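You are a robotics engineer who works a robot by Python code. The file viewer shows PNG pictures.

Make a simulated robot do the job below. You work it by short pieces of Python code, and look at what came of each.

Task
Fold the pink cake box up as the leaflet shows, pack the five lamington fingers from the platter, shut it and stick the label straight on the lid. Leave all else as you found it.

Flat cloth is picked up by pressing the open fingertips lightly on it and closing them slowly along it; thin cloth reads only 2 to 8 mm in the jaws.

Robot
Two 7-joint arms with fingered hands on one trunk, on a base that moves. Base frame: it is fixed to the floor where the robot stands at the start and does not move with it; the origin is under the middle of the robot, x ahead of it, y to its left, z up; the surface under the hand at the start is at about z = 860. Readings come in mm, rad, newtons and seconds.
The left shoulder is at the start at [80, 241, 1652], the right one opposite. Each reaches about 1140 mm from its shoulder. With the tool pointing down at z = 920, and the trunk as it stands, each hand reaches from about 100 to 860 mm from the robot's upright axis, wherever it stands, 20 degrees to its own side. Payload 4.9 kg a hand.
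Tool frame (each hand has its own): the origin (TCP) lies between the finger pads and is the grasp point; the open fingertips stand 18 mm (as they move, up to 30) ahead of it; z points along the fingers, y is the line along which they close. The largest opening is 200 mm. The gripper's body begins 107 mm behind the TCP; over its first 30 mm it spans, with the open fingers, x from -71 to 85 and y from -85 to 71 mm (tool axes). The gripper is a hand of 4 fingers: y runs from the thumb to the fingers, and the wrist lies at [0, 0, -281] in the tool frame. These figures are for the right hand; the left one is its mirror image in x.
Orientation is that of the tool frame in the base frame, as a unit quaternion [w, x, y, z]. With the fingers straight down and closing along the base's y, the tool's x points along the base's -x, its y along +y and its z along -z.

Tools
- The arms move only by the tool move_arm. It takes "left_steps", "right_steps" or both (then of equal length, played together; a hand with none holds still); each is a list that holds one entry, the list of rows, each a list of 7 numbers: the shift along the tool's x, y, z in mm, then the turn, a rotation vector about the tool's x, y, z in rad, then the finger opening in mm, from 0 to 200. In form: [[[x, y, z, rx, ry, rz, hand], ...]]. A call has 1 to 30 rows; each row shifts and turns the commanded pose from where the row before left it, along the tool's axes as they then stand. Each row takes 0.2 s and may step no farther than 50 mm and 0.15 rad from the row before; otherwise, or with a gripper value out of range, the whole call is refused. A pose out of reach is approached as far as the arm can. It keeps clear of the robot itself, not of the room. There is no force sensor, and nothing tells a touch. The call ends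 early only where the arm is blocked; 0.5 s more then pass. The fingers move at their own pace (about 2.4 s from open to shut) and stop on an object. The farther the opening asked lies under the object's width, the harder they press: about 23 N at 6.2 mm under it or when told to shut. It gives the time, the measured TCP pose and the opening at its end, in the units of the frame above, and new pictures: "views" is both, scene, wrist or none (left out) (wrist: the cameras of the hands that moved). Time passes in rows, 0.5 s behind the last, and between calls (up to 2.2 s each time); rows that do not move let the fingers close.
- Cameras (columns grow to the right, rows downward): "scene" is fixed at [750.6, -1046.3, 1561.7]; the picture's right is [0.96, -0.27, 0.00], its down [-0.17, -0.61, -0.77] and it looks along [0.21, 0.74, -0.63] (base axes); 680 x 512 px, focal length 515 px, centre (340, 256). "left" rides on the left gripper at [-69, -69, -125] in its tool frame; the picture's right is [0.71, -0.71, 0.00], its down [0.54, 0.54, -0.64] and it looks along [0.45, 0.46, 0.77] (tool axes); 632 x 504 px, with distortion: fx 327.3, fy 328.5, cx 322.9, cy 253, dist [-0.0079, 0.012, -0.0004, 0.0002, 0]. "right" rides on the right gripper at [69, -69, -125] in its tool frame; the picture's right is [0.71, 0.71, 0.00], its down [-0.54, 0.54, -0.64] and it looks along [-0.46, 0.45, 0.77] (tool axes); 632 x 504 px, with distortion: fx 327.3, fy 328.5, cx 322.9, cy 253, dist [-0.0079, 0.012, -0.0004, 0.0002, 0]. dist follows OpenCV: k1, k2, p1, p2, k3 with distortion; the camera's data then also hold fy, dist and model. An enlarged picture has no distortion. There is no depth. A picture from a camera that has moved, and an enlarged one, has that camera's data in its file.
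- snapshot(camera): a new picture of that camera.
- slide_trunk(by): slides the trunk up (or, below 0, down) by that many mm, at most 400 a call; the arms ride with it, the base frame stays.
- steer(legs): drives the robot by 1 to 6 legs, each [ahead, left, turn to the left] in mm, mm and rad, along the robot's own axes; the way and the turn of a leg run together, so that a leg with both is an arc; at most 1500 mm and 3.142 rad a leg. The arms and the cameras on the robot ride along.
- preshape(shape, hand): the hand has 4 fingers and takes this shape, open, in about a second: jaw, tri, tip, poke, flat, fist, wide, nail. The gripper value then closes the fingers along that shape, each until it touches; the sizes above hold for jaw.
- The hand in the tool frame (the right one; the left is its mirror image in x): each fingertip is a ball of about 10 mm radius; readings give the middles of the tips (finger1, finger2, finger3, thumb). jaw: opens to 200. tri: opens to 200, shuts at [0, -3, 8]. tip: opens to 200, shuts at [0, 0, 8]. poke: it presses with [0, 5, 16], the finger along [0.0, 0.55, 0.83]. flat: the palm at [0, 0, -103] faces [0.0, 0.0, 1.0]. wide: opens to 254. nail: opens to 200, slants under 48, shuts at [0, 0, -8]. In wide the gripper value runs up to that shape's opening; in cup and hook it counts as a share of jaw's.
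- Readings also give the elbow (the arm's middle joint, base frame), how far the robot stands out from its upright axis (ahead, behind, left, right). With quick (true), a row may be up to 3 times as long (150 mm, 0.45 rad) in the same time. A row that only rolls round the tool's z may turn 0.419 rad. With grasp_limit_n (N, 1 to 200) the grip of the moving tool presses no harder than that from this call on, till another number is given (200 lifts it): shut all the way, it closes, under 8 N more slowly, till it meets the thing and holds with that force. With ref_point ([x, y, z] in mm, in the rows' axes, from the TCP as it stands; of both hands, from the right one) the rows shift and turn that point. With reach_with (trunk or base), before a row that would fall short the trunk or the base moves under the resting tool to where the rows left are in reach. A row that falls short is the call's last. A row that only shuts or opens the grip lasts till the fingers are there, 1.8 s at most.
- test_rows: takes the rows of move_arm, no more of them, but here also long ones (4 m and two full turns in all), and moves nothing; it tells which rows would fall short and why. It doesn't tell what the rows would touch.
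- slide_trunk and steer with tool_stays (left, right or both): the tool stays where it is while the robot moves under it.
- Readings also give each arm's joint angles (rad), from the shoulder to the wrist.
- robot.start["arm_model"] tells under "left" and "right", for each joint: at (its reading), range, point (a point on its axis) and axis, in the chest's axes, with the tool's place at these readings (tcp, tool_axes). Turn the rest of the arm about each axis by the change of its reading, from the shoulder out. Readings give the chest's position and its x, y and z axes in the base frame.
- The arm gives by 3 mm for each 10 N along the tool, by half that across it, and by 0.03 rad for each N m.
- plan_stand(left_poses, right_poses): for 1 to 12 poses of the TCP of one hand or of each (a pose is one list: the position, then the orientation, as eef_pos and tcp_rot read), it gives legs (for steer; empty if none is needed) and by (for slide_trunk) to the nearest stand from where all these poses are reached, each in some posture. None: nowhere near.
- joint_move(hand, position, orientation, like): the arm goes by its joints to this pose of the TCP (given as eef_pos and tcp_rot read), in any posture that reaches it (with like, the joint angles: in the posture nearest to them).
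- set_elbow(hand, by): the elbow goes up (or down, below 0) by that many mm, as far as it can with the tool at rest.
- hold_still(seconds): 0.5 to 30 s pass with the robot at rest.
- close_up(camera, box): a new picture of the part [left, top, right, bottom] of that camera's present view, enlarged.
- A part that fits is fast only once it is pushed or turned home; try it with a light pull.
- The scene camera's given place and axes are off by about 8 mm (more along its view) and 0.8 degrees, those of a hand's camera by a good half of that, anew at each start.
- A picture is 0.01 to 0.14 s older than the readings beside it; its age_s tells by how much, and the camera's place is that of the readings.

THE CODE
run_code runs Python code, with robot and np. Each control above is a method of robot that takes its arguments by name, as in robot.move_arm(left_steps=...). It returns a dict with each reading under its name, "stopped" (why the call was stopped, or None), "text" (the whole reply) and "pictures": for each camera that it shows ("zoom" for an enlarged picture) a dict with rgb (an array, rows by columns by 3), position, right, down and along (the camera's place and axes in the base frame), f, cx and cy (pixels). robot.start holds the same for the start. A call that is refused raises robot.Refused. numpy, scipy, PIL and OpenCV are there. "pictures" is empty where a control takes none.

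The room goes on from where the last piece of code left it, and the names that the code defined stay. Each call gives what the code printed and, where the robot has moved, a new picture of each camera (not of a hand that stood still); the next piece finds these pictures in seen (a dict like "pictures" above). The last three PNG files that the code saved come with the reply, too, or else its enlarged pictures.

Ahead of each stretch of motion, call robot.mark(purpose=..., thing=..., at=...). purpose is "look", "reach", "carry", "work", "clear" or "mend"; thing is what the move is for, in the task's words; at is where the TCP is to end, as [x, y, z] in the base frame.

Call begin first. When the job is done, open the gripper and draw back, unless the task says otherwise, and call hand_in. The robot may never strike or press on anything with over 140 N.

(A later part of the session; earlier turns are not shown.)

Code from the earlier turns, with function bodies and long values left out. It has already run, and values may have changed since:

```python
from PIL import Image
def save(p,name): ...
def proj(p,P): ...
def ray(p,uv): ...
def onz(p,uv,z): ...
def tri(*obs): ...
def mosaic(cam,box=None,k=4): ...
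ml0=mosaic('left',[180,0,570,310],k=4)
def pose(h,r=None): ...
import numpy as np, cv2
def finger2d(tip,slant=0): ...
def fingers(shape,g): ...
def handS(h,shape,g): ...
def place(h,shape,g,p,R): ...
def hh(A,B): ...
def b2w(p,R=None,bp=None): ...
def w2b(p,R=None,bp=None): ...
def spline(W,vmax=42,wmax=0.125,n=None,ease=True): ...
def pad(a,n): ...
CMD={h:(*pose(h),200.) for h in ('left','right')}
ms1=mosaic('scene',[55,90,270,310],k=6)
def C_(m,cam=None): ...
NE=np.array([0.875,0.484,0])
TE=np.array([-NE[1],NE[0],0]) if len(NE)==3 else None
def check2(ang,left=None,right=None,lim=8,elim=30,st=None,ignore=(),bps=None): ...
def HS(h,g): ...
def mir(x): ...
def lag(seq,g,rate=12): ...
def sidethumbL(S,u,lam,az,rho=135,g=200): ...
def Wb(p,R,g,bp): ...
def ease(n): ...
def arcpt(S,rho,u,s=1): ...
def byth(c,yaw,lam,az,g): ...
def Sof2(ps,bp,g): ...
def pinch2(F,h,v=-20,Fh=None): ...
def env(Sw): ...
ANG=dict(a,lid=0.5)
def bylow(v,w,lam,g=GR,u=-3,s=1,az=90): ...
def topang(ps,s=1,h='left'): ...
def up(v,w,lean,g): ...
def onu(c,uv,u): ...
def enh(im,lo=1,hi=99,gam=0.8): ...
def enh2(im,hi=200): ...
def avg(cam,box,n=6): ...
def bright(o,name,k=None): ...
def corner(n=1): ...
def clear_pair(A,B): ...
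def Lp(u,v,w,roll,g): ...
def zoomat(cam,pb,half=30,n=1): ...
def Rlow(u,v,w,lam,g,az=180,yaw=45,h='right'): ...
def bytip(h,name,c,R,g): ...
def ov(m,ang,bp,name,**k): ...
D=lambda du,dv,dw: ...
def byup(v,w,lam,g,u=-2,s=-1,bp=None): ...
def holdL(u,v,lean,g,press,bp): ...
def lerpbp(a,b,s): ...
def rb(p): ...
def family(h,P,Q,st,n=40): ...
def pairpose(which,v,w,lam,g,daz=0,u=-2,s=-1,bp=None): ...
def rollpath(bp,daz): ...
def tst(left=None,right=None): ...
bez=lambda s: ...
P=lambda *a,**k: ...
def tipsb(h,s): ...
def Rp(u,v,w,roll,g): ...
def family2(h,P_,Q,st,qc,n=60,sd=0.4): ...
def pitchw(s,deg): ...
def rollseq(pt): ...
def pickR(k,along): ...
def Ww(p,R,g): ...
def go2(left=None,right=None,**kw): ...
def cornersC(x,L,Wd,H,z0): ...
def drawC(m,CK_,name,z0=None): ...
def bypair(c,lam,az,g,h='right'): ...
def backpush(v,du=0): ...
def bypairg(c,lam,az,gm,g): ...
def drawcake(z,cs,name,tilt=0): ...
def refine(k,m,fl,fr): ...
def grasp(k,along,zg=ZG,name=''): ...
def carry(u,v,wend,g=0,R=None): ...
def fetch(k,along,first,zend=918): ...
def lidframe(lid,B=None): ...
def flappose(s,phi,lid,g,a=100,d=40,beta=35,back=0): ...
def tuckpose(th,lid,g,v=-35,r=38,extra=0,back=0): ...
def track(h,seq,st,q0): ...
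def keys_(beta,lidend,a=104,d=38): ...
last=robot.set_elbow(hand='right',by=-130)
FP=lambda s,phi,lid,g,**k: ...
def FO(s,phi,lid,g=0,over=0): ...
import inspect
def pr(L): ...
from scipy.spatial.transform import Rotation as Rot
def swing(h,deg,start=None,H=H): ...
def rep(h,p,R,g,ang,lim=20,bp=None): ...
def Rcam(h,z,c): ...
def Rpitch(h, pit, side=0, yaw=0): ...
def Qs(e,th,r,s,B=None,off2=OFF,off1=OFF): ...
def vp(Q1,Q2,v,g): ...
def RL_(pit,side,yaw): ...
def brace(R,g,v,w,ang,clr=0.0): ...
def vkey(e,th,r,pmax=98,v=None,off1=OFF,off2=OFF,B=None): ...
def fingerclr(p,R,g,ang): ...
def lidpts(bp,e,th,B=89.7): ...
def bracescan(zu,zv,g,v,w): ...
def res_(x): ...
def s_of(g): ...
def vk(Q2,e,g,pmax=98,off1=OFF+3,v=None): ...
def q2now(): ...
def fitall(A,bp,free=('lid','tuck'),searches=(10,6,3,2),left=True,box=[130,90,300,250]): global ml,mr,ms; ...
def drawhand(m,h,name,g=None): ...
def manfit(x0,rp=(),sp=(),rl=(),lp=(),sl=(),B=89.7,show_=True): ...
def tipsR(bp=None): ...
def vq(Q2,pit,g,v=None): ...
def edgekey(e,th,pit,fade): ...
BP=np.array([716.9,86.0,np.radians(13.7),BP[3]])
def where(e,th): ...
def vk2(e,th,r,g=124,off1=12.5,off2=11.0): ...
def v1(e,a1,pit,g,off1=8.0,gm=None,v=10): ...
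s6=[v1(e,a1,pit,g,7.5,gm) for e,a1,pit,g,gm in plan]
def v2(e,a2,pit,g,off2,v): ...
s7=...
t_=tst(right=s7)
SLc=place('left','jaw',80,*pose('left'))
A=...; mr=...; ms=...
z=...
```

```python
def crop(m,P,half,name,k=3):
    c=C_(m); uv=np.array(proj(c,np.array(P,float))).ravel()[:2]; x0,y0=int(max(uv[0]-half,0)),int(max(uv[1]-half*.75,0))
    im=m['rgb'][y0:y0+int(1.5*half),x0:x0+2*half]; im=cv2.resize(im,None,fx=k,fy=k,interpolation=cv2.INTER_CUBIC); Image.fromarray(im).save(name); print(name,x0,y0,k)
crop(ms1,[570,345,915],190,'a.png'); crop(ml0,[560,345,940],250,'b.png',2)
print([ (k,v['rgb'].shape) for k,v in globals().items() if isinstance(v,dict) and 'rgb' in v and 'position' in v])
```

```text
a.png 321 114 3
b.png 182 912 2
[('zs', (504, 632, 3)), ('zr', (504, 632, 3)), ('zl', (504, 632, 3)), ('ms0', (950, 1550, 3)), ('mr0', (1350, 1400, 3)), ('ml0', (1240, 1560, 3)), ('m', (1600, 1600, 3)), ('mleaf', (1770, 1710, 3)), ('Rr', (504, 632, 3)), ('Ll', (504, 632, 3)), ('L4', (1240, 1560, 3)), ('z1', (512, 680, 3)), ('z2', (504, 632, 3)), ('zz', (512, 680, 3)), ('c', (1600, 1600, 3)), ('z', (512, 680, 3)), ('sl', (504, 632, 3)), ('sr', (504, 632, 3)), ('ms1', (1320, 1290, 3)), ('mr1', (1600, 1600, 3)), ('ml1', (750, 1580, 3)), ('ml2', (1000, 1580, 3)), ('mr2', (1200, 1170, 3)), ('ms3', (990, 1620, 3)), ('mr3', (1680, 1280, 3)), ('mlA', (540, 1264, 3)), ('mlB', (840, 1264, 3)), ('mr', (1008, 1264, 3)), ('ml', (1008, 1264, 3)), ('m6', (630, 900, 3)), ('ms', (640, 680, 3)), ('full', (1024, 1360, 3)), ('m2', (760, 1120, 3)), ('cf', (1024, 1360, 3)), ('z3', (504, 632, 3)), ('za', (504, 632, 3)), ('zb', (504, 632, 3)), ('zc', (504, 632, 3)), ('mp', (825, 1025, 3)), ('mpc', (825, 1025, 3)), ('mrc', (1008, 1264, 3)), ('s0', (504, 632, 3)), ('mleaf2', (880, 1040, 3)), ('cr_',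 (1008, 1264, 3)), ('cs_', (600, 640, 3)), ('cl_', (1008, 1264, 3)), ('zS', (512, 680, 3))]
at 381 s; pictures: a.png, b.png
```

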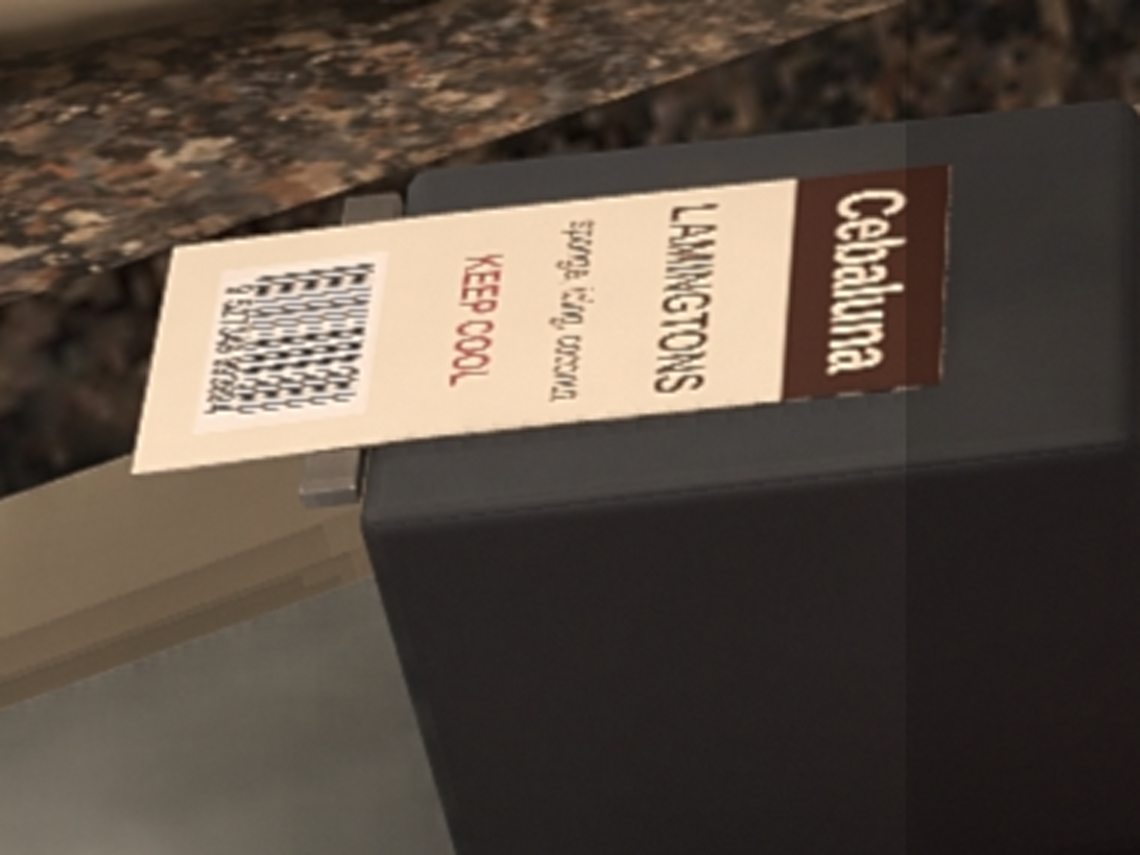

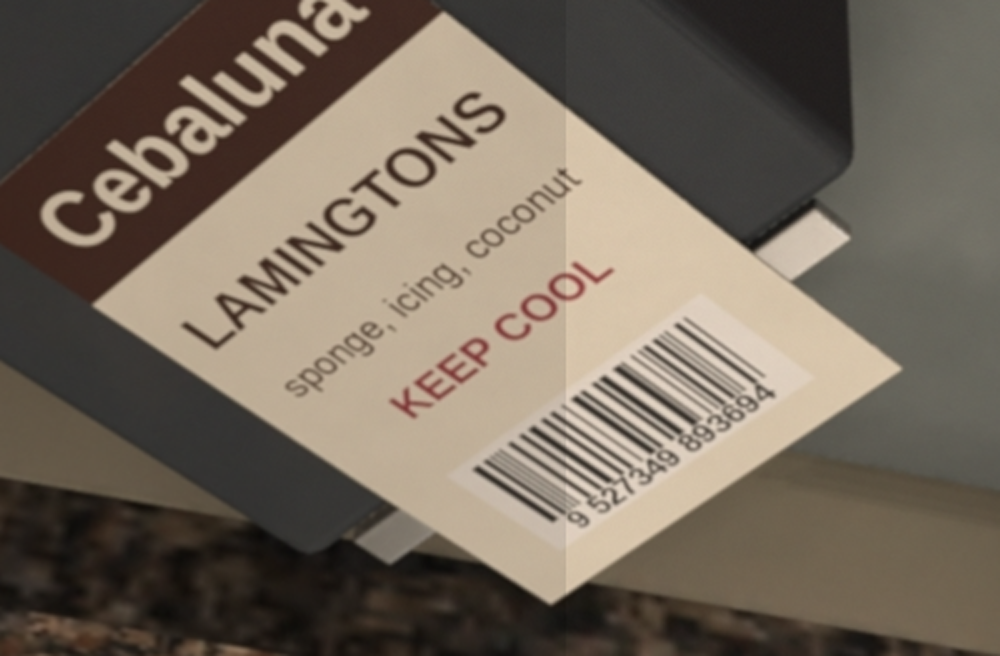

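```python
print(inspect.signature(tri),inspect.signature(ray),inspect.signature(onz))
cS=C_(ms1); cL=C_(ml0)
fS=lambda q:((q[0]+.5)/3-.5+321,(q[1]+.5)/3-.5+114); fL=lambda q:((q[0]+.5)/2-.5+182,(q[1]+.5)/2-.5+912)
def tri2(obs):
    A=np.zeros((3,3)); b=np.zeros(3); ls=[]
    for c,uv in obs:
        d=np.array(c['along'])+np.array(c['right'])*(uv[0]-c['cx'])/c['f']+np.array(c['down'])*(uv[1]-c['cy'])/c['f']; d/=np.linalg.norm(d); M=np.eye(3)-np.outer(d,d); A+=M; b+=M@c['position']; ls.append((M,np.array(c['position'])))
    P=np.linalg.solve(A,b); return P,[round(np.linalg.norm(M@(P-o)),1) for M,o in ls]
LB={}
for n,s_,l_ in [('fr',(132,473),(902,369)),('fl',(174,247),(551,604)),('br',(781,402),(444,13)),('bl',(797,179),(92,303)),('barR',(299,492),(850,237)),('barL',(344,198),(390,565))]:
    LB[n],e=tri2([(cS,fS(s_)),(cL,fL(l_))]); print(n,LB[n].round(1),e)
zt=np.mean([LB[k][2] for k in ['fr','fl','br','bl']])
def onZ(c,uv,z):
    d=np.array(c['along'])+np.array(c['right'])*(uv[0]-c['cx'])/c['f']+np.array(c['down'])*(uv[1]-c['cy'])/c['f']; o=np.array(c['position']); return o+d*(z-o[2])/d[2]
for n,q in [('er',(941,385)),('el',(951,165)),('dispFR',(365,520)),('dispFL',(410,172)),('dispBR',(1125,438)),('dispBL',(1128,100))]: LB[n]=onZ(cS,fS(q),zt); print(n,LB[n].round(1))
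print(np.linalg.norm(LB['fr']-LB['fl']),np.linalg.norm(LB['fr']-LB['er']),np.linalg.norm(LB['fl']-LB['el']))
d=(LB['br']+LB['bl']-LB['fr']-LB['fl']); print(np.degrees(np.arctan2(d[1],d[0])), d/np.linalg.norm(d))
```

```text
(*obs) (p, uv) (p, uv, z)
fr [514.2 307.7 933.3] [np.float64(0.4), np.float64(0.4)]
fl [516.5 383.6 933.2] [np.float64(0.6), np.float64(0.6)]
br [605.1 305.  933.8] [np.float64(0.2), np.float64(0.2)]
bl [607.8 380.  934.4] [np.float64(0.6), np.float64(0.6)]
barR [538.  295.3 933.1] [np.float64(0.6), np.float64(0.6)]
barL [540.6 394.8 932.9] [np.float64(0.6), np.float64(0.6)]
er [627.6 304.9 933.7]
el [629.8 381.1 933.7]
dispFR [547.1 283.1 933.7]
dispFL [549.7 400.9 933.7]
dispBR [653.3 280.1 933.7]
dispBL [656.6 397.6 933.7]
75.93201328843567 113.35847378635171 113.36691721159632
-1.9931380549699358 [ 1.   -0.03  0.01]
at 381 s; pictures: none, as the robot has not moved
```

```python
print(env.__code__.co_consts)
S,N=handS('left','nail',20); print([(n,np.round(s,0).tolist()) for s,n in zip(S,N) if n.startswith('f1') or n in('tip1','tip2','tip3','tip4')])
z=robot.close_up(camera='scene',box=[0,60,200,210])['pictures']['zoom']; save(z,'a.png'); zG=z
Image.fromarray(ml0['rgb']).save('b.png')
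```

```text
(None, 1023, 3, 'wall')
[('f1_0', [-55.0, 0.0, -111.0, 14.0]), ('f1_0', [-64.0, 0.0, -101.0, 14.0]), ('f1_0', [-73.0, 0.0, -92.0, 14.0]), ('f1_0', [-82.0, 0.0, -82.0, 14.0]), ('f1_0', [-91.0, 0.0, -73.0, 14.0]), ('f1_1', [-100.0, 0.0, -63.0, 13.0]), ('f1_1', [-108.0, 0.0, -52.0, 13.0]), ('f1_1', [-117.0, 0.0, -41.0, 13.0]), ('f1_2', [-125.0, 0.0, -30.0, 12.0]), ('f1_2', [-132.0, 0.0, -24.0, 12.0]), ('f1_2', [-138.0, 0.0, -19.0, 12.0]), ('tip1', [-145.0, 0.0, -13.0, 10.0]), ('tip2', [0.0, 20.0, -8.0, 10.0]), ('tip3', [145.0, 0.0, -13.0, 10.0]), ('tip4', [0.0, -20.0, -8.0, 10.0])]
at 381 s; pictures: a.png, b.png
```

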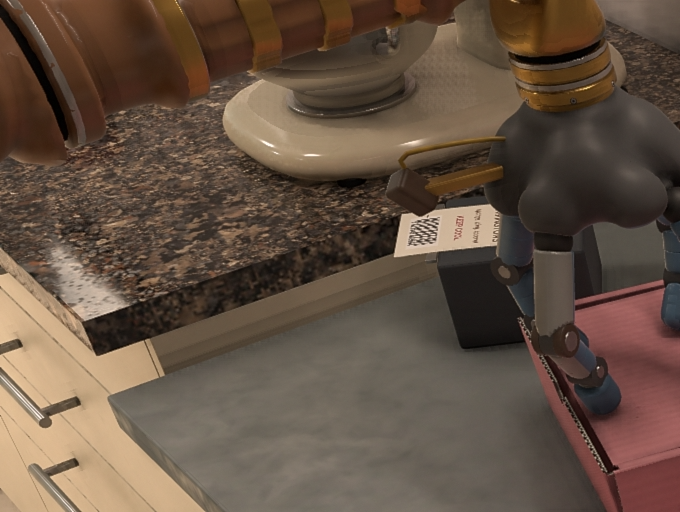

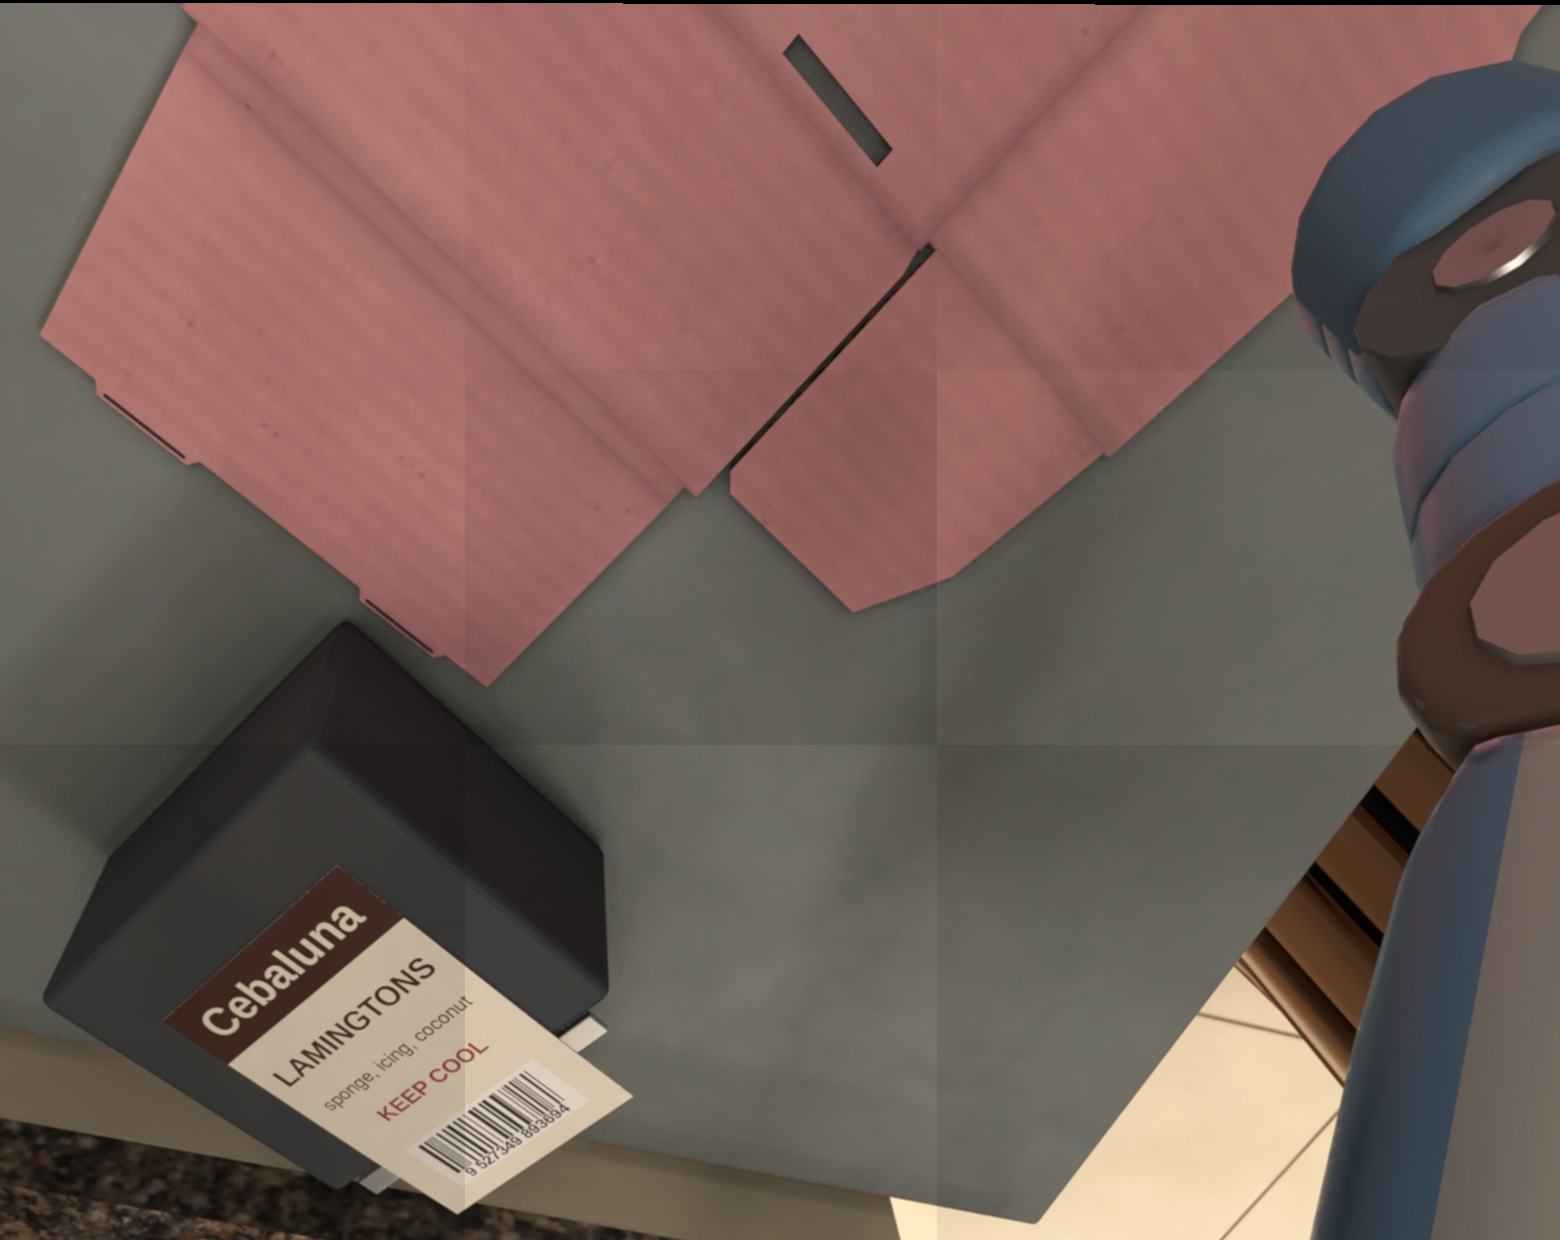

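```python
def rayd(c,uv):
    d=np.array(c['along'])+np.array(c['right'])*(uv[0]-c['cx'])/c['f']+np.array(c['down'])*(uv[1]-c['cy'])/c['f']; return np.array(c['position'],float),d/np.linalg.norm(d)
zG2=dict(zG); zG2['cam']='scene'; 
try: cG=C_(zG2)
except Exception as e: print('cal',e); cG=zG
print(cG['position'],cS['position'],cG['along'],cS['along'])
NE3=np.array([NE[0],NE[1],0.]); TE3=np.array([TE[0],TE[1],0.])
o,d1=rayd(cL,(0,1117)); _,d2=rayd(cL,(790,1240)); nL=np.cross(d1,d2)
for q in [(97,355),(400,252)]:
    o2,d=rayd(cG,q); P=o2+d*((o-o2)@nL)/(d@nL); print('lower',P.round(),'n',round(P@NE3),'t',round(P@TE3)); tg=P@TE3
for q in [(85,322),(400,215)]:
    o2,d=rayd(cG,q); P=o2+d*(tg-o2@TE3)/(d@TE3); print('top',P.round(),'n',round(P@NE3))
for q in [(0,1030),(1037,1222)]:
    P=onZ(cL,q,860); print('table edge n,t',round(P@NE3),round(P@TE3))
for q in [(224,115),(262,163),(340,179),(470,150)]:
    P=onZ(cG,q,935); print('mixer base n,t',round(P@NE3),round(P@TE3))
```

```text
[  749.98 -1037.93  1558.  ] [  749.98 -1037.93  1558.  ] [ 0.2   0.74 -0.64] [ 0.2   0.74 -0.64]
lower [295. 280. 897.] n 394 t 102
lower [500. 421. 884.] n 641 t 127
top [289. 304. 913.] n 400
top [508. 426. 915.] n 650
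table edge n,t 803 115
table edge n,t 395 109
mixer base n,t 616 380
mixer base n,t 597 257
mixer base n,t 630 180
mixer base n,t 735 158
at 381 s; pictures: none, as the robot has not moved
```

```python
camR=dict(position=np.array([69,-69,-125.]),right=np.array([.707,.707,0]),down=np.array([-.54,.54,-.64]),along=np.array([-.455,.455,.765]),f=328,cx=322.9,cy=253)
def onfp(uv,ax):
    o,d=rayd(camR,uv); return (o-d*o[ax]/d[ax]).round(0)
print('g84 tip',onfp((254,280),1),onfp((386,279),0),'distal',onfp((232,318),1),onfp((409,316),0),'knuckle',onfp((203,388),1),onfp((436,385),0))
print('g9  tip',onfp((297,250),1),onfp((343,250),0),'distal',onfp((274,277),1),onfp((364,275),0),'knuckle',onfp((237,358),1),onfp((403,358),0))
print('g123 tip',onfp((235,297),1),onfp((408,296),0),'distal',onfp((215,333),1),onfp((427,331),0),'knuckle',onfp((193,398),1),onfp((452,396),0))
print(fingers('jaw',84)); print(fingers('jaw',9)); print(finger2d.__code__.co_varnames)
```

```text
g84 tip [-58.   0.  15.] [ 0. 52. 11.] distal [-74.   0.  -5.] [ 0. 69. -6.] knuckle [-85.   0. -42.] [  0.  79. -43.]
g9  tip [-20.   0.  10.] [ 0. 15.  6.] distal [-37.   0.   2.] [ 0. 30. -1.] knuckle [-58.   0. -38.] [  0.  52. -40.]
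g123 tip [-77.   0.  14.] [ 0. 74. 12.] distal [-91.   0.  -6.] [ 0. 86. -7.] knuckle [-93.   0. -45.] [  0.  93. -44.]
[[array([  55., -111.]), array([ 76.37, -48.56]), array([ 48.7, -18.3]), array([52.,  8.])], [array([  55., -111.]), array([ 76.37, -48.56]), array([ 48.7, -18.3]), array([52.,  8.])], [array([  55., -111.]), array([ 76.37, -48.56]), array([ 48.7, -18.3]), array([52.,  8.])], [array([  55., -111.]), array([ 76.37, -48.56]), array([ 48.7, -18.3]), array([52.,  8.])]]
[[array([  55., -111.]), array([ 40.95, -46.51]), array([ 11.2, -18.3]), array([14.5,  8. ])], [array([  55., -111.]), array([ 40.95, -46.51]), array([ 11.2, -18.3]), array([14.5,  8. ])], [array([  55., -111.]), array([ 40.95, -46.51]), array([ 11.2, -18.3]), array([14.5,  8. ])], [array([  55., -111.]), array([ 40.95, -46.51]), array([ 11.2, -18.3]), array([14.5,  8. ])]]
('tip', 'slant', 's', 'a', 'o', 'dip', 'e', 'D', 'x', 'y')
at 381 s; pictures: none, as the robot has not moved
```

```python
_fingers_old=fingers if '_fingers_old' not in globals() else _fingers_old
def fingers(shape,g):
    if shape!='jaw': return _fingers_old(shape,g)
    r=g/2+10; f=[np.array([55.,-111]),np.array([np.interp(g,[0,9,84,123,200],[52,55,82,93,105]),np.interp(g,[9,84,200],[-39,-42,-50])]),np.array([r+np.interp(g,[9,84,123,200],[20,19,16,8]),np.interp(g,[9,84,200],[0,-5,-12])]),np.array([r,8.])]
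    return [f]*4
if hasattr(handS,'cache_clear'): handS.cache_clear()
try: HS.clear()
except Exception as e: print('HS',e)
print([(n,np.round(s,0).tolist()) for s,n in zip(*handS('left','jaw',9)) if n.startswith('f2')][-5:])
print(rep('left',*pose('left'),80,ANG,10))
def RLab(head,pit):
    h_=np.radians(head); t=np.radians(pit); z=np.array([np.cos(h_)*np.cos(t),np.sin(h_)*np.cos(t),-np.sin(t)]); return Rcam('left',z,[-np.sin(h_),np.cos(h_),0])
LA=np.array([np.cos(np.radians(-1.7)),np.sin(np.radians(-1.7)),0]); LV=np.array([-LA[1],LA[0],0]); LE=np.array([515.3,345.6,933.3])
RPK=RLab(25,20); PIN=LE+11.5*LA-8*LV; pk=PIN-8*RPK[:,2]; print(PIN,pk)
def obst(p,R,g,h='left'):
    S,N=place(h,'jaw',g,p,R); t=S[:,:3]@TE3; n=S[:,:3]@NE3; z=S[:,2]; r=S[:,3]
    gr=np.hypot(np.maximum(110-t,0),np.maximum(z-920,0))-r
    mix=np.sqrt(np.maximum(160-t,0)**2+np.maximum(570-n,0)**2)-r
    q=S[:,:3]-LE; a=q@LA; l=q@LV
    dis=np.sqrt(np.maximum(np.maximum(32-a,a-142),0)**2+np.maximum(abs(l+3)-60,0)**2+np.maximum(z-934,0)**2)-r
    bar=np.sqrt(np.maximum(np.maximum(24-a,a-32),0)**2+np.maximum(abs(l)-50,0)**2+np.maximum(np.maximum(z-933,928-z),0)**2)-r
    lab=np.sqrt(np.maximum(np.maximum(-a,a-114),0)**2+np.maximum(abs(l)-38,0)**2+(z-933.3)**2)-r
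    return {k:(round(float(v.min())),N[int(v.argmin())]) for k,v in dict(granite=gr,mixer=mix,disp=dis,bar=bar,label=lab,table=z-860-r).items() if v.min()<45}
for g in [36,0]: print(g,obst(pk,RPK,g))
# label frame in the hand (assumed) and placing pose
nup=np.cross(RPK[:,2],-(RPK[:,0]+RPK[:,1])/2**.5); print('normal',nup)
def labplace(Fh,oh,slope,far,lift=0):
    # Fh: label axes in tool frame (cols: long, left, normal); oh: middle of the near edge in tool frame; far: box point for the middle of the far edge
    t=np.radians(slope); Fb=np.c_[[np.cos(t),0,-np.sin(t)],[0,1,0],[np.sin(t),0,np.cos(t)]]; R=Fb@Fh.T
    near=np.array(far,float)+[0,0,lift]-114*Fb[:,0]; return b2w(near-R@oh,R,BP)
zt_=np.array([0,0,1.]); ct=np.array([-1,-1,0])/2**.5; nt_=np.cross(zt_,ct); ya=np.radians(-26.7)
Fh0=np.c_[np.cos(ya)*zt_+np.sin(ya)*ct,-np.sin(ya)*zt_+np.cos(ya)*ct,nt_]; oh0=8*zt_-11.5*Fh0[:,0]+8*Fh0[:,1]
pp_,Rp_=labplace(Fh0,oh0,21,[57,-19.5,77.5]); print(w2b(pp_),rep('left',pp_,Rp_,0,ANG,15))
wl=[CMD['left'],(CMD['left'][0]+D(10,14,30),CMD['left'][1],70),(np.array([830,215,1020.]),Rot.from_rotvec([0,0,0]).as_matrix()@CMD['left'][1],50),(np.array([660,265,1040.]),RLab(5,52),40),(np.array([500,290,1000.]),RLab(20,30),36),(pk-45*RPK[:,2]*[1,1,0]+[0,0,3],RPK,36)]
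seqL=spline(wl,45,0.13); print(len(seqL))
for i,(p,R,g) in enumerate(seqL): print(i,p.round(),obst(p,R,g),rep('left',p,R,g,ANG,15))
print(tst(left=seqL+[(pk,RPK,36),(pk+[-30,0,40],RPK,0),(pp_+[0,0,40],Rp_,0),(pp_,Rp_,0)]))
```

```text
HS 'function' object has no attribute 'clear'
[('f2_1', [0.0, 48.0, -26.0, 13.0]), ('f2_1', [0.0, 41.0, -13.0, 13.0]), ('f2_2', [0.0, 34.0, 0.0, 12.0]), ('f2_2', [0.0, 28.0, 3.0, 12.0]), ('f2_2', [0.0, 21.0, 5.0, 12.0])]
{'B': (-1.4, 'f2_1'), 'lid': (-1.4, 'f2_1')}
[526.56 337.26 933.3 ] [519.74 334.09 936.04]
36 {'granite': (6, 'f1_0'), 'disp': (7, 'tip2'), 'bar': (6, 'tip2'), 'label': (8, 'tip2'), 'table': (33, 'f1_1')}
0 {'granite': (12, 'f1_0'), 'disp': (6, 'tip3'), 'bar': (-1, 'tip3'), 'label': (-4, 'tip1'), 'table': (42, 'f1_1')}
normal [0.31 0.14 0.94]
[-45.36 -31.09 116.79] {'F': (2.7, 'f2_1'), 'lid': (1.1, 'f2_1'), 'tuck': (1.1, 'f2_1')}
16
0 [862. 157. 935.] {'table': (34, 'f1_2')} {}
1 [862. 174. 964.] {} {}
2 [ 848.  197. 1000.] {} {}
3 [ 829.  216. 1020.] {} {}
4 [ 806.  228. 1027.] {} {}
5 [ 777.  239. 1032.] {} {}
6 [ 743.  247. 1036.] {} {}
7 [ 708.  255. 1039.] {} {}
8 [ 672.  262. 1040.] {} {}
9 [ 635.  269. 1039.] {} {}
10 [ 591.  274. 1033.] {} {}
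11 [ 547.  279. 1022.] {'mixer': (45, 'cam')} {}
12 [ 512.  285. 1009.] {'label': (44, 'f1_2')} {}
13 [493. 295. 990.] {'label': (36, 'tip1')} {}
14 [484. 308. 958.] {'granite': (13, 'f1_1'), 'disp': (44, 'tip2'), 'bar': (36, 'tip2'), 'label': (18, 'tip2')} {}
15 [481. 316. 939.] {'granite': (3, 'f1_0'), 'disp': (38, 'tip3'), 'bar': (31, 'tip3'), 'label': (14, 'tip3'), 'table': (36, 'f1_1')} {}
every row is in reach
at 381 s; pictures: scene
```

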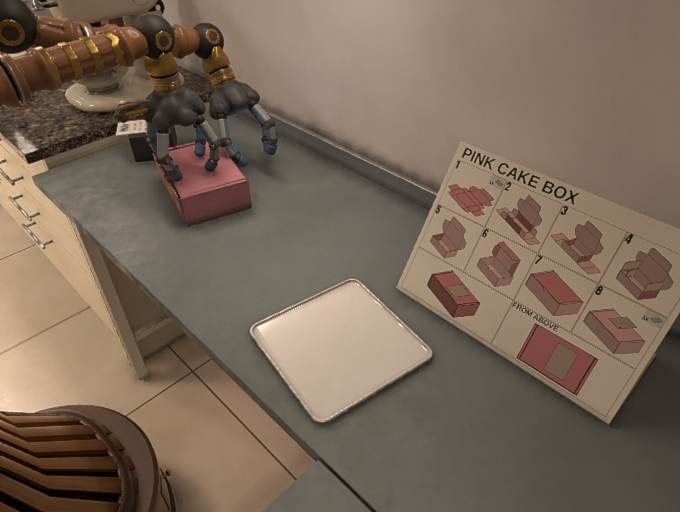

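```python
RPK=RLab(32,20); PIN=LE+11.5*LA-15*LV; pk=PIN-8*RPK[:,2]
for g in [36,0]: print(g,obst(pk,RPK,g))
ya=np.radians(-33.7); Fh0=np.c_[np.cos(ya)*zt_+np.sin(ya)*ct,-np.sin(ya)*zt_+np.cos(ya)*ct,nt_]; oh0=8*zt_-11.5*Fh0[:,0]+15*Fh0[:,1]
pp_,Rp_=labplace(Fh0,oh0,23,[57,-19.5,77.5]); print(w2b(pp_),rep('left',pp_,Rp_,0,ANG,15))
pre=pk-34*RPK[:,2]*[1,1,0]+[0,0,1]
c0=CMD['left']
wl=[c0,(c0[0]+D(9,5,12),c0[1],76),(c0[0]+D(10,25,55),c0[1],64),(np.array([810,215,1022.]),c0[1],50),(np.array([660,255,1035.]),RLab(10,52),40),(np.array([510,278,1000.]),RLab(27,29),36),(pre,RPK,36)]
seqL=spline(wl,42,0.125); n=len(seqL)
for i,(p,R,g) in enumerate(seqL):
    o=obst(p,R,g); r_=rep('left',p,R,g,ANG,15)
    if o or r_: print(i,p.round(),o,r_)
HOV=vq((42,135),90,44,-19.5)
r0=CMD['right']
seqR=pad(spline([r0,(r0[0]+[0,0,22],r0[1],78),vq((-30,130),89,60,-12),HOV],n=n-3),n)
print([hh(place('left','jaw',a[2],a[0],a[1]),place('right','jaw',b_[2],b_[0],b_[1]))[0] for a,b_ in zip(seqL,seqR)])
print(tst(left=seqL+[(pk,RPK,36),(pk+[-30,0,40],RPK,0),(pp_+[0,0,40],Rp_,0),(pp_,Rp_,0)],right=seqR+[HOV]*3+[vq((45,88),90,44,-19.5)]))
check2(ANG,left=seqL,right=seqR,lim=1,elim=20)
```

```text
36 {'granite': (20, 'f1_1'), 'disp': (4, 'f2_2'), 'bar': (5, 'tip2'), 'label': (8, 'tip2'), 'table': (33, 'f1_1')}
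0 {'granite': (28, 'f1_0'), 'disp': (5, 'f3_2'), 'bar': (-1, 'tip3'), 'label': (-4, 'tip1'), 'table': (42, 'f1_1')}
[-43.48 -38.94 120.15] {'F': (6.5, 'f2_0'), 'lid': (2.9, 'f2_1'), 'tuck': (3.4, 'f2_1'), 'eFR': (12.8, 'f2_0'), 'flR': (9.0, 'f2_1'), 'oR': (12.4, 'f2_0'), 'sR': (9.3, 'f2_0'), 'iR': (9.3, 'f2_0')}
0 [865. 156. 931.] {'table': (30, 'f1_2')} {}
14 [ 515.  276. 1004.] {'label': (40, 'f1_2')} {}
15 [502. 286. 985.] {'disp': (37, 'tip2'), 'bar': (39, 'tip2'), 'label': (28, 'tip1')} {}
16 [494. 301. 955.] {'granite': (30, 'f1_1'), 'disp': (30, 'tip2'), 'bar': (25, 'tip2'), 'label': (15, 'tip2')} {}
17 [493. 309. 937.] {'granite': (22, 'f1_1'), 'disp': (25, 'tip3'), 'bar': (20, 'tip3'), 'label': (10, 'tip3'), 'table': (34, 'f2_1')} {}
[37.6, 38.1, 34.3, 23.8, 18.5, 26.2, 44.1, 50.6, 60.2, 71.9, 82.3, 103.4, 135.5, 171.4, 200.5, 219.1, 237.0, 245.9]
every row is in reach
3 hh (23.8, 'f2_1', 'f2_0')
4 hh (18.5, 'f2_1', 'f2_1')
14 L disp:17/f1_2
15 L disp:2/f1_2
16 L disp:-9/tip2
17 L granite:7/f1_1 disp:-12/f2_2
rows 18
at 381 s; pictures: scene
```

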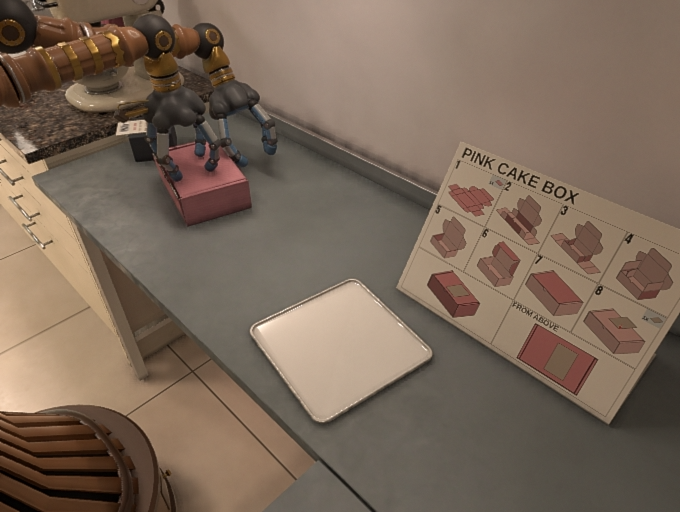

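```python
pre=pk-42*RPK[:,2]*[1,1,0]+[0,0,1]
wl=[c0,(c0[0]+D(9,5,12),c0[1],76),(c0[0]+D(10,25,55),c0[1],64),(np.array([810,215,1022.]),c0[1],50),(np.array([660,252,1035.]),RLab(10,52),40),(np.array([498,272,1000.]),RLab(27,29),36),(pre,RPK,36)]
seqL=spline(wl,42,0.125); n=len(seqL)
up=(r0[0]+D(-4,-5,26),r0[1],70)
seqR=spline([r0,up],n=5); seqR=pad(seqR+spline([up,HOV],n=n-7),n)
print(n,[hh(place('left','jaw',a[2],a[0],a[1]),place('right','jaw',b_[2],b_[0],b_[1]))[0] for a,b_ in zip(seqL,seqR)][:9],[obst(*x).get('label') for x in seqL[-4:]])
t_=tst(left=seqL,right=seqR); print(t_)
if t_.startswith('every'):
    robot.mark(purpose='reach',thing='label',at=[float(x) for x in pk])
    go2(left=seqL,right=seqR)
    z=zoomat('scene',[0,-40,60],55,2); bright(z,'a.png')
    ml=mosaic('left',None,2); save(ml,'b.png')
```

```text
18 [38.2, 39.5, 38.2, 32.5, 27.8, 23.9, 31.8, 49.6, 53.0] [None, (35, 'tip1'), (23, 'tip2'), (13, 'tip3')]
every row is in reach
TEXT ["left joints allow a turn about the tool's z of: [2.793, -2.793]", "right joints allow a turn about the tool's z of: [3.84, -2.618]"]
left box [-170.1  268.8   74.3] err [-0.5  1.  -0.8] rot [ 0.07 -0.19  0.06] g 35.6 q [-0.396, -0.52, 0.421, 1.798, 0.103, -0.096, -2.248]
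   tips [[-26.7, -0.3, 7.7], [0.4, 26.2, 8.1], [27.6, -0.2, 8.3], [-0.3, -27.7, 8.3]]
right box [ 63.9 -19.8 143.1] err [-0.7 -0.5  0.1] rot [-0.17 -0.19 -0.02] g 43.7 q [-1.016, 0.85, 1.229, 1.276, -0.787, -1.614, -0.611]
   tips [[31.4, -0.3, 7.6], [0.1, 30.5, 7.9], [-31.4, 0.3, 7.6], [-0.4, -32.1, 8.3]]
t 388.4 stopped None base [169.9, -290.6, 0.523] chest [174.3, -286.0, 1580.8]
at 388 s; pictures: scene, right, left, a.png, b.png
```

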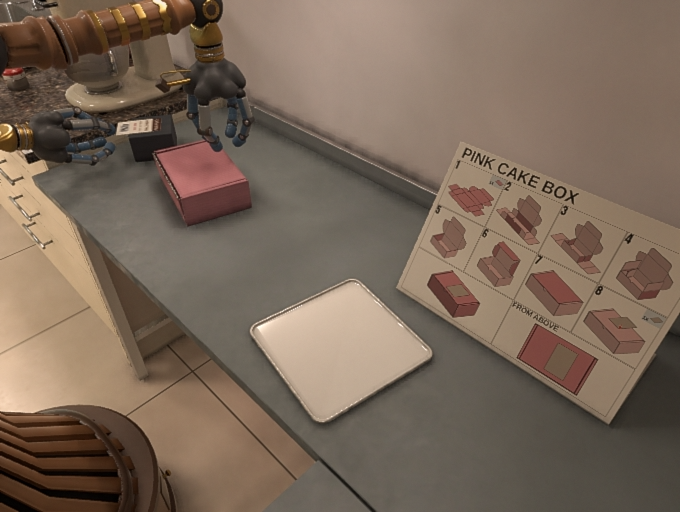

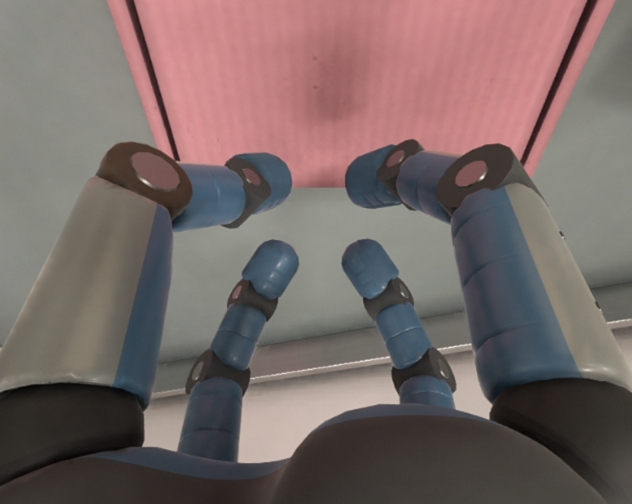

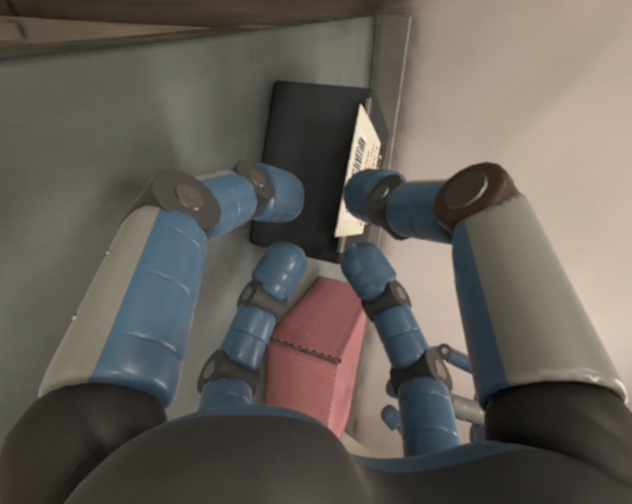

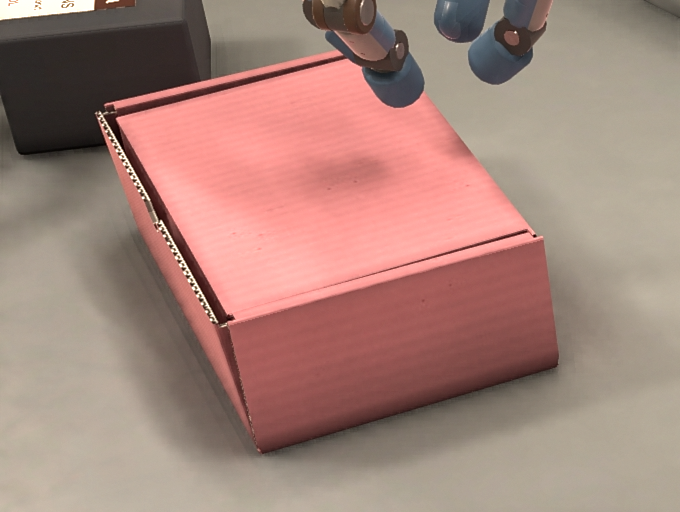

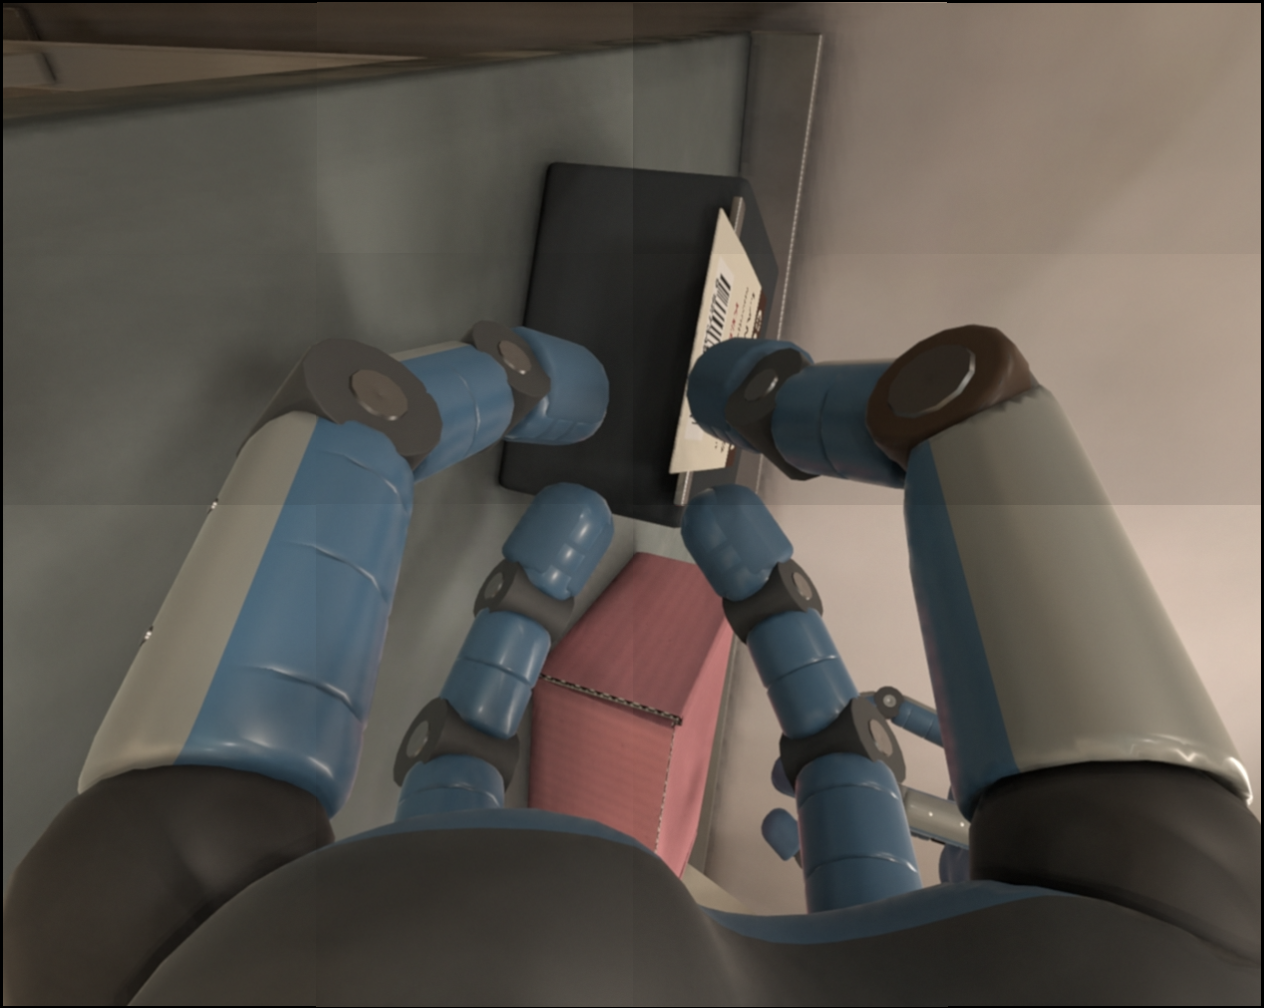

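```python
cl_=C_(ml)
for n,q,s_,l_ in [('fl',(721,209),(174,247),(551,604)),('fr',(670,473),(132,473),(902,369))]:
    print(n,'pred',np.array(proj(cl_,LB[n])).ravel()[:2].round(1),'obs',q,tri2([(cl_,q),(cL,fL(l_))]),tri2([(cl_,q),(cS,fS(s_))]),tri2([(cl_,q),(cS,fS(s_)),(cL,fL(l_))]))
p,R=pose('left')
for t in last['left_fingertips']:
    P=p+R@np.array(t); print(P.round(1),np.array(proj(cl_,P)).ravel()[:2].round())
```

```text
fl pred [717.1 205.6] obs (721, 209) (array([517.54, 382.9 , 933.99]), [np.float64(0.3), np.float64(0.3)]) (array([516.27, 382.68, 934.29]), [np.float64(0.2), np.float64(0.2)]) (array([516.84, 382.86, 933.97]), [np.float64(0.4), np.float64(0.6), np.float64(0.7)])
fr pred [665.9 472.4] obs (670, 473) (array([515.3 , 307.38, 934.08]), [np.float64(0.4), np.float64(0.4)]) (array([514.1 , 307.62, 934.12]), [np.float64(0.5), np.float64(0.5)]) (array([514.54, 307.47, 933.9 ]), [np.float64(0.6), np.float64(0.6), np.float64(0.6)])
[476.7 323.1 916. ] [570. 405.]
[497.2 291.2 916.3] [582. 521.]
[508.5 297.7 951.9] [717. 522.]
[487.7 330.8 951.6] [727. 400.]
at 388 s; pictures: none, as the robot has not moved
```

```python
LE[2]=934.0; LE[:2]=[515.7,345.2]
PIN=LE+11.5*LA-15*LV; pk=PIN-8*RPK[:,2]
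errL=pose('left')[0]-CMD['left'][0]; pkc=pk-0.5*errL
sA=spline([CMD['left'],(pkc,RPK,34)],n=4)
robot.mark(purpose='reach',thing='label',at=[float(x) for x in pk])
go2(left=sA+[(pkc,RPK,0)])
p,R=pose('left')
for t in last['left_fingertips']:
    P=p+R@np.array(t); q=P-LE; print(round(q@LA,1),round(q@LV,1),round(q[2],1))
z=robot.close_up(camera='left',box=[220,110,420,290])['pictures']['zoom']; save(z,'b.png')
z=robot.close_up(camera='scene',box=[90,105,180,170])['pictures']['zoom']; save(z,'a.png')
```

```text
TEXT ["left joints allow a turn about the tool's z of: [2.793, -2.793]"]
left box [-132.4  279.9   78.6] err [-0.6  0.7  3.3] rot [ 0.29 -0.36  0.11] g 1.6 q [-0.475, -0.445, 0.492, 1.749, 0.099, -0.124, -2.243]
   tips [[-10.9, 0.2, 7.9], [0.7, 9.3, 8.7], [11.3, -1.6, 8.1], [-0.4, -10.8, 8.3]]
right box [ 64.  -19.7 143.1] err [-0.6 -0.4  0.1] rot [-0.17 -0.19 -0.02] g 43.7 q [-1.016, 0.85, 1.229, 1.276, -0.787, -1.614, -0.611]
   tips [[31.4, -0.3, 7.6], [0.1, 30.5, 7.9], [-31.4, 0.3, 7.6], [-0.4, -32.1, 8.3]]
t 391.1 stopped None base [169.9, -290.6, 0.523] chest [174.5, -286.0, 1580.9]
4.7 -10.0 -3.5
13.9 -21.4 -2.1
17.6 -18.7 12.4
9.0 -6.7 10.7
at 391 s; pictures: scene, left, b.png, a.png
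```

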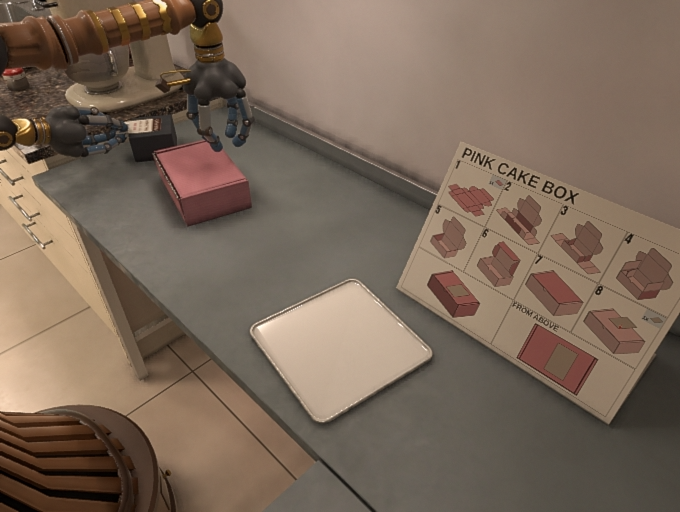

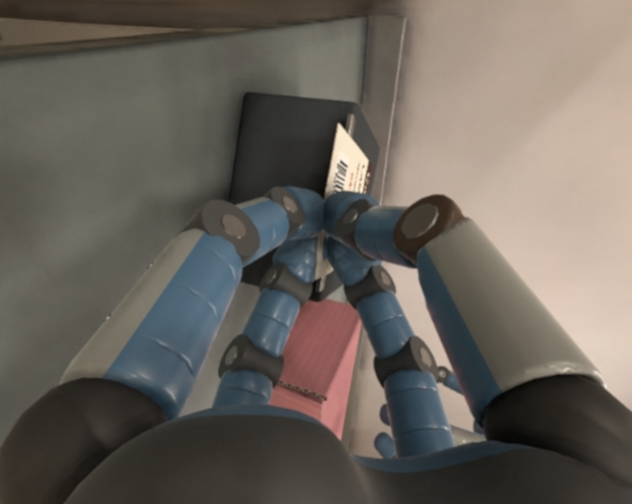

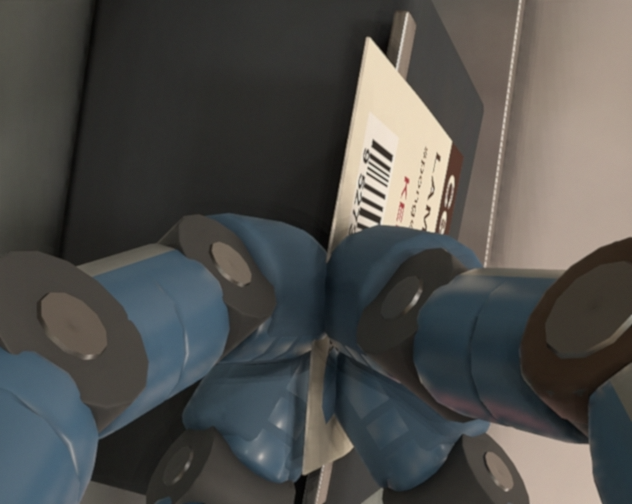

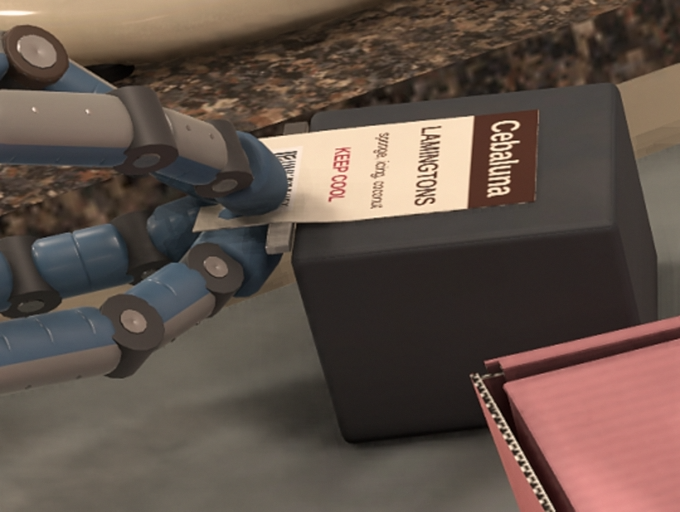

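```python
p0=CMD['left'][0]+[0,0,1.5]
peel=[(p0+LA*dx+[0,0,dz],RPK,0) for dx,dz in [(0,5),(1,13),(2.5,23),(5,34),(7,45),(7.5,54),(7.5,58)]]
robot.mark(purpose='work',thing='label',at=[float(x) for x in peel[-1][0]])
go2(left=peel)
z=robot.close_up(camera='left',box=[170,60,470,300])['pictures']['zoom']; save(z,'b.png'); zL=z
z=robot.close_up(camera='scene',box=[85,85,195,170])['pictures']['zoom']; save(z,'a.png'); zS=z
```

```text
TEXT ["left joints allow a turn about the tool's z of: [2.793, -2.269]"]
left box [-125.6  276.5  133.7] err [-0.7 -0.7 -1.1] rot [-0.01 -0.09  0.21] g 1.9 q [-0.471, -0.464, 0.499, 1.902, 0.086, -0.267, -2.218]
   tips [[-10.2, 0.3, 8.0], [-0.4, 9.4, 8.0], [10.3, -1.0, 7.0], [-0.3, -10.8, 7.5]]
right box [ 63.9 -19.8 143.1] err [-0.7 -0.5  0.1] rot [-0.17 -0.19 -0.02] g 43.7 q [-1.016, 0.85, 1.229, 1.278, -0.787, -1.616, -0.611]
   tips [[31.4, -0.3, 7.6], [0.1, 30.5, 7.9], [-31.4, 0.3, 7.6], [-0.4, -32.1, 8.3]]
t 393.7 stopped None base [169.9, -290.6, 0.523] chest [174.5, -285.9, 1580.8]
at 394 s; pictures: scene, left, b.png, a.png
```

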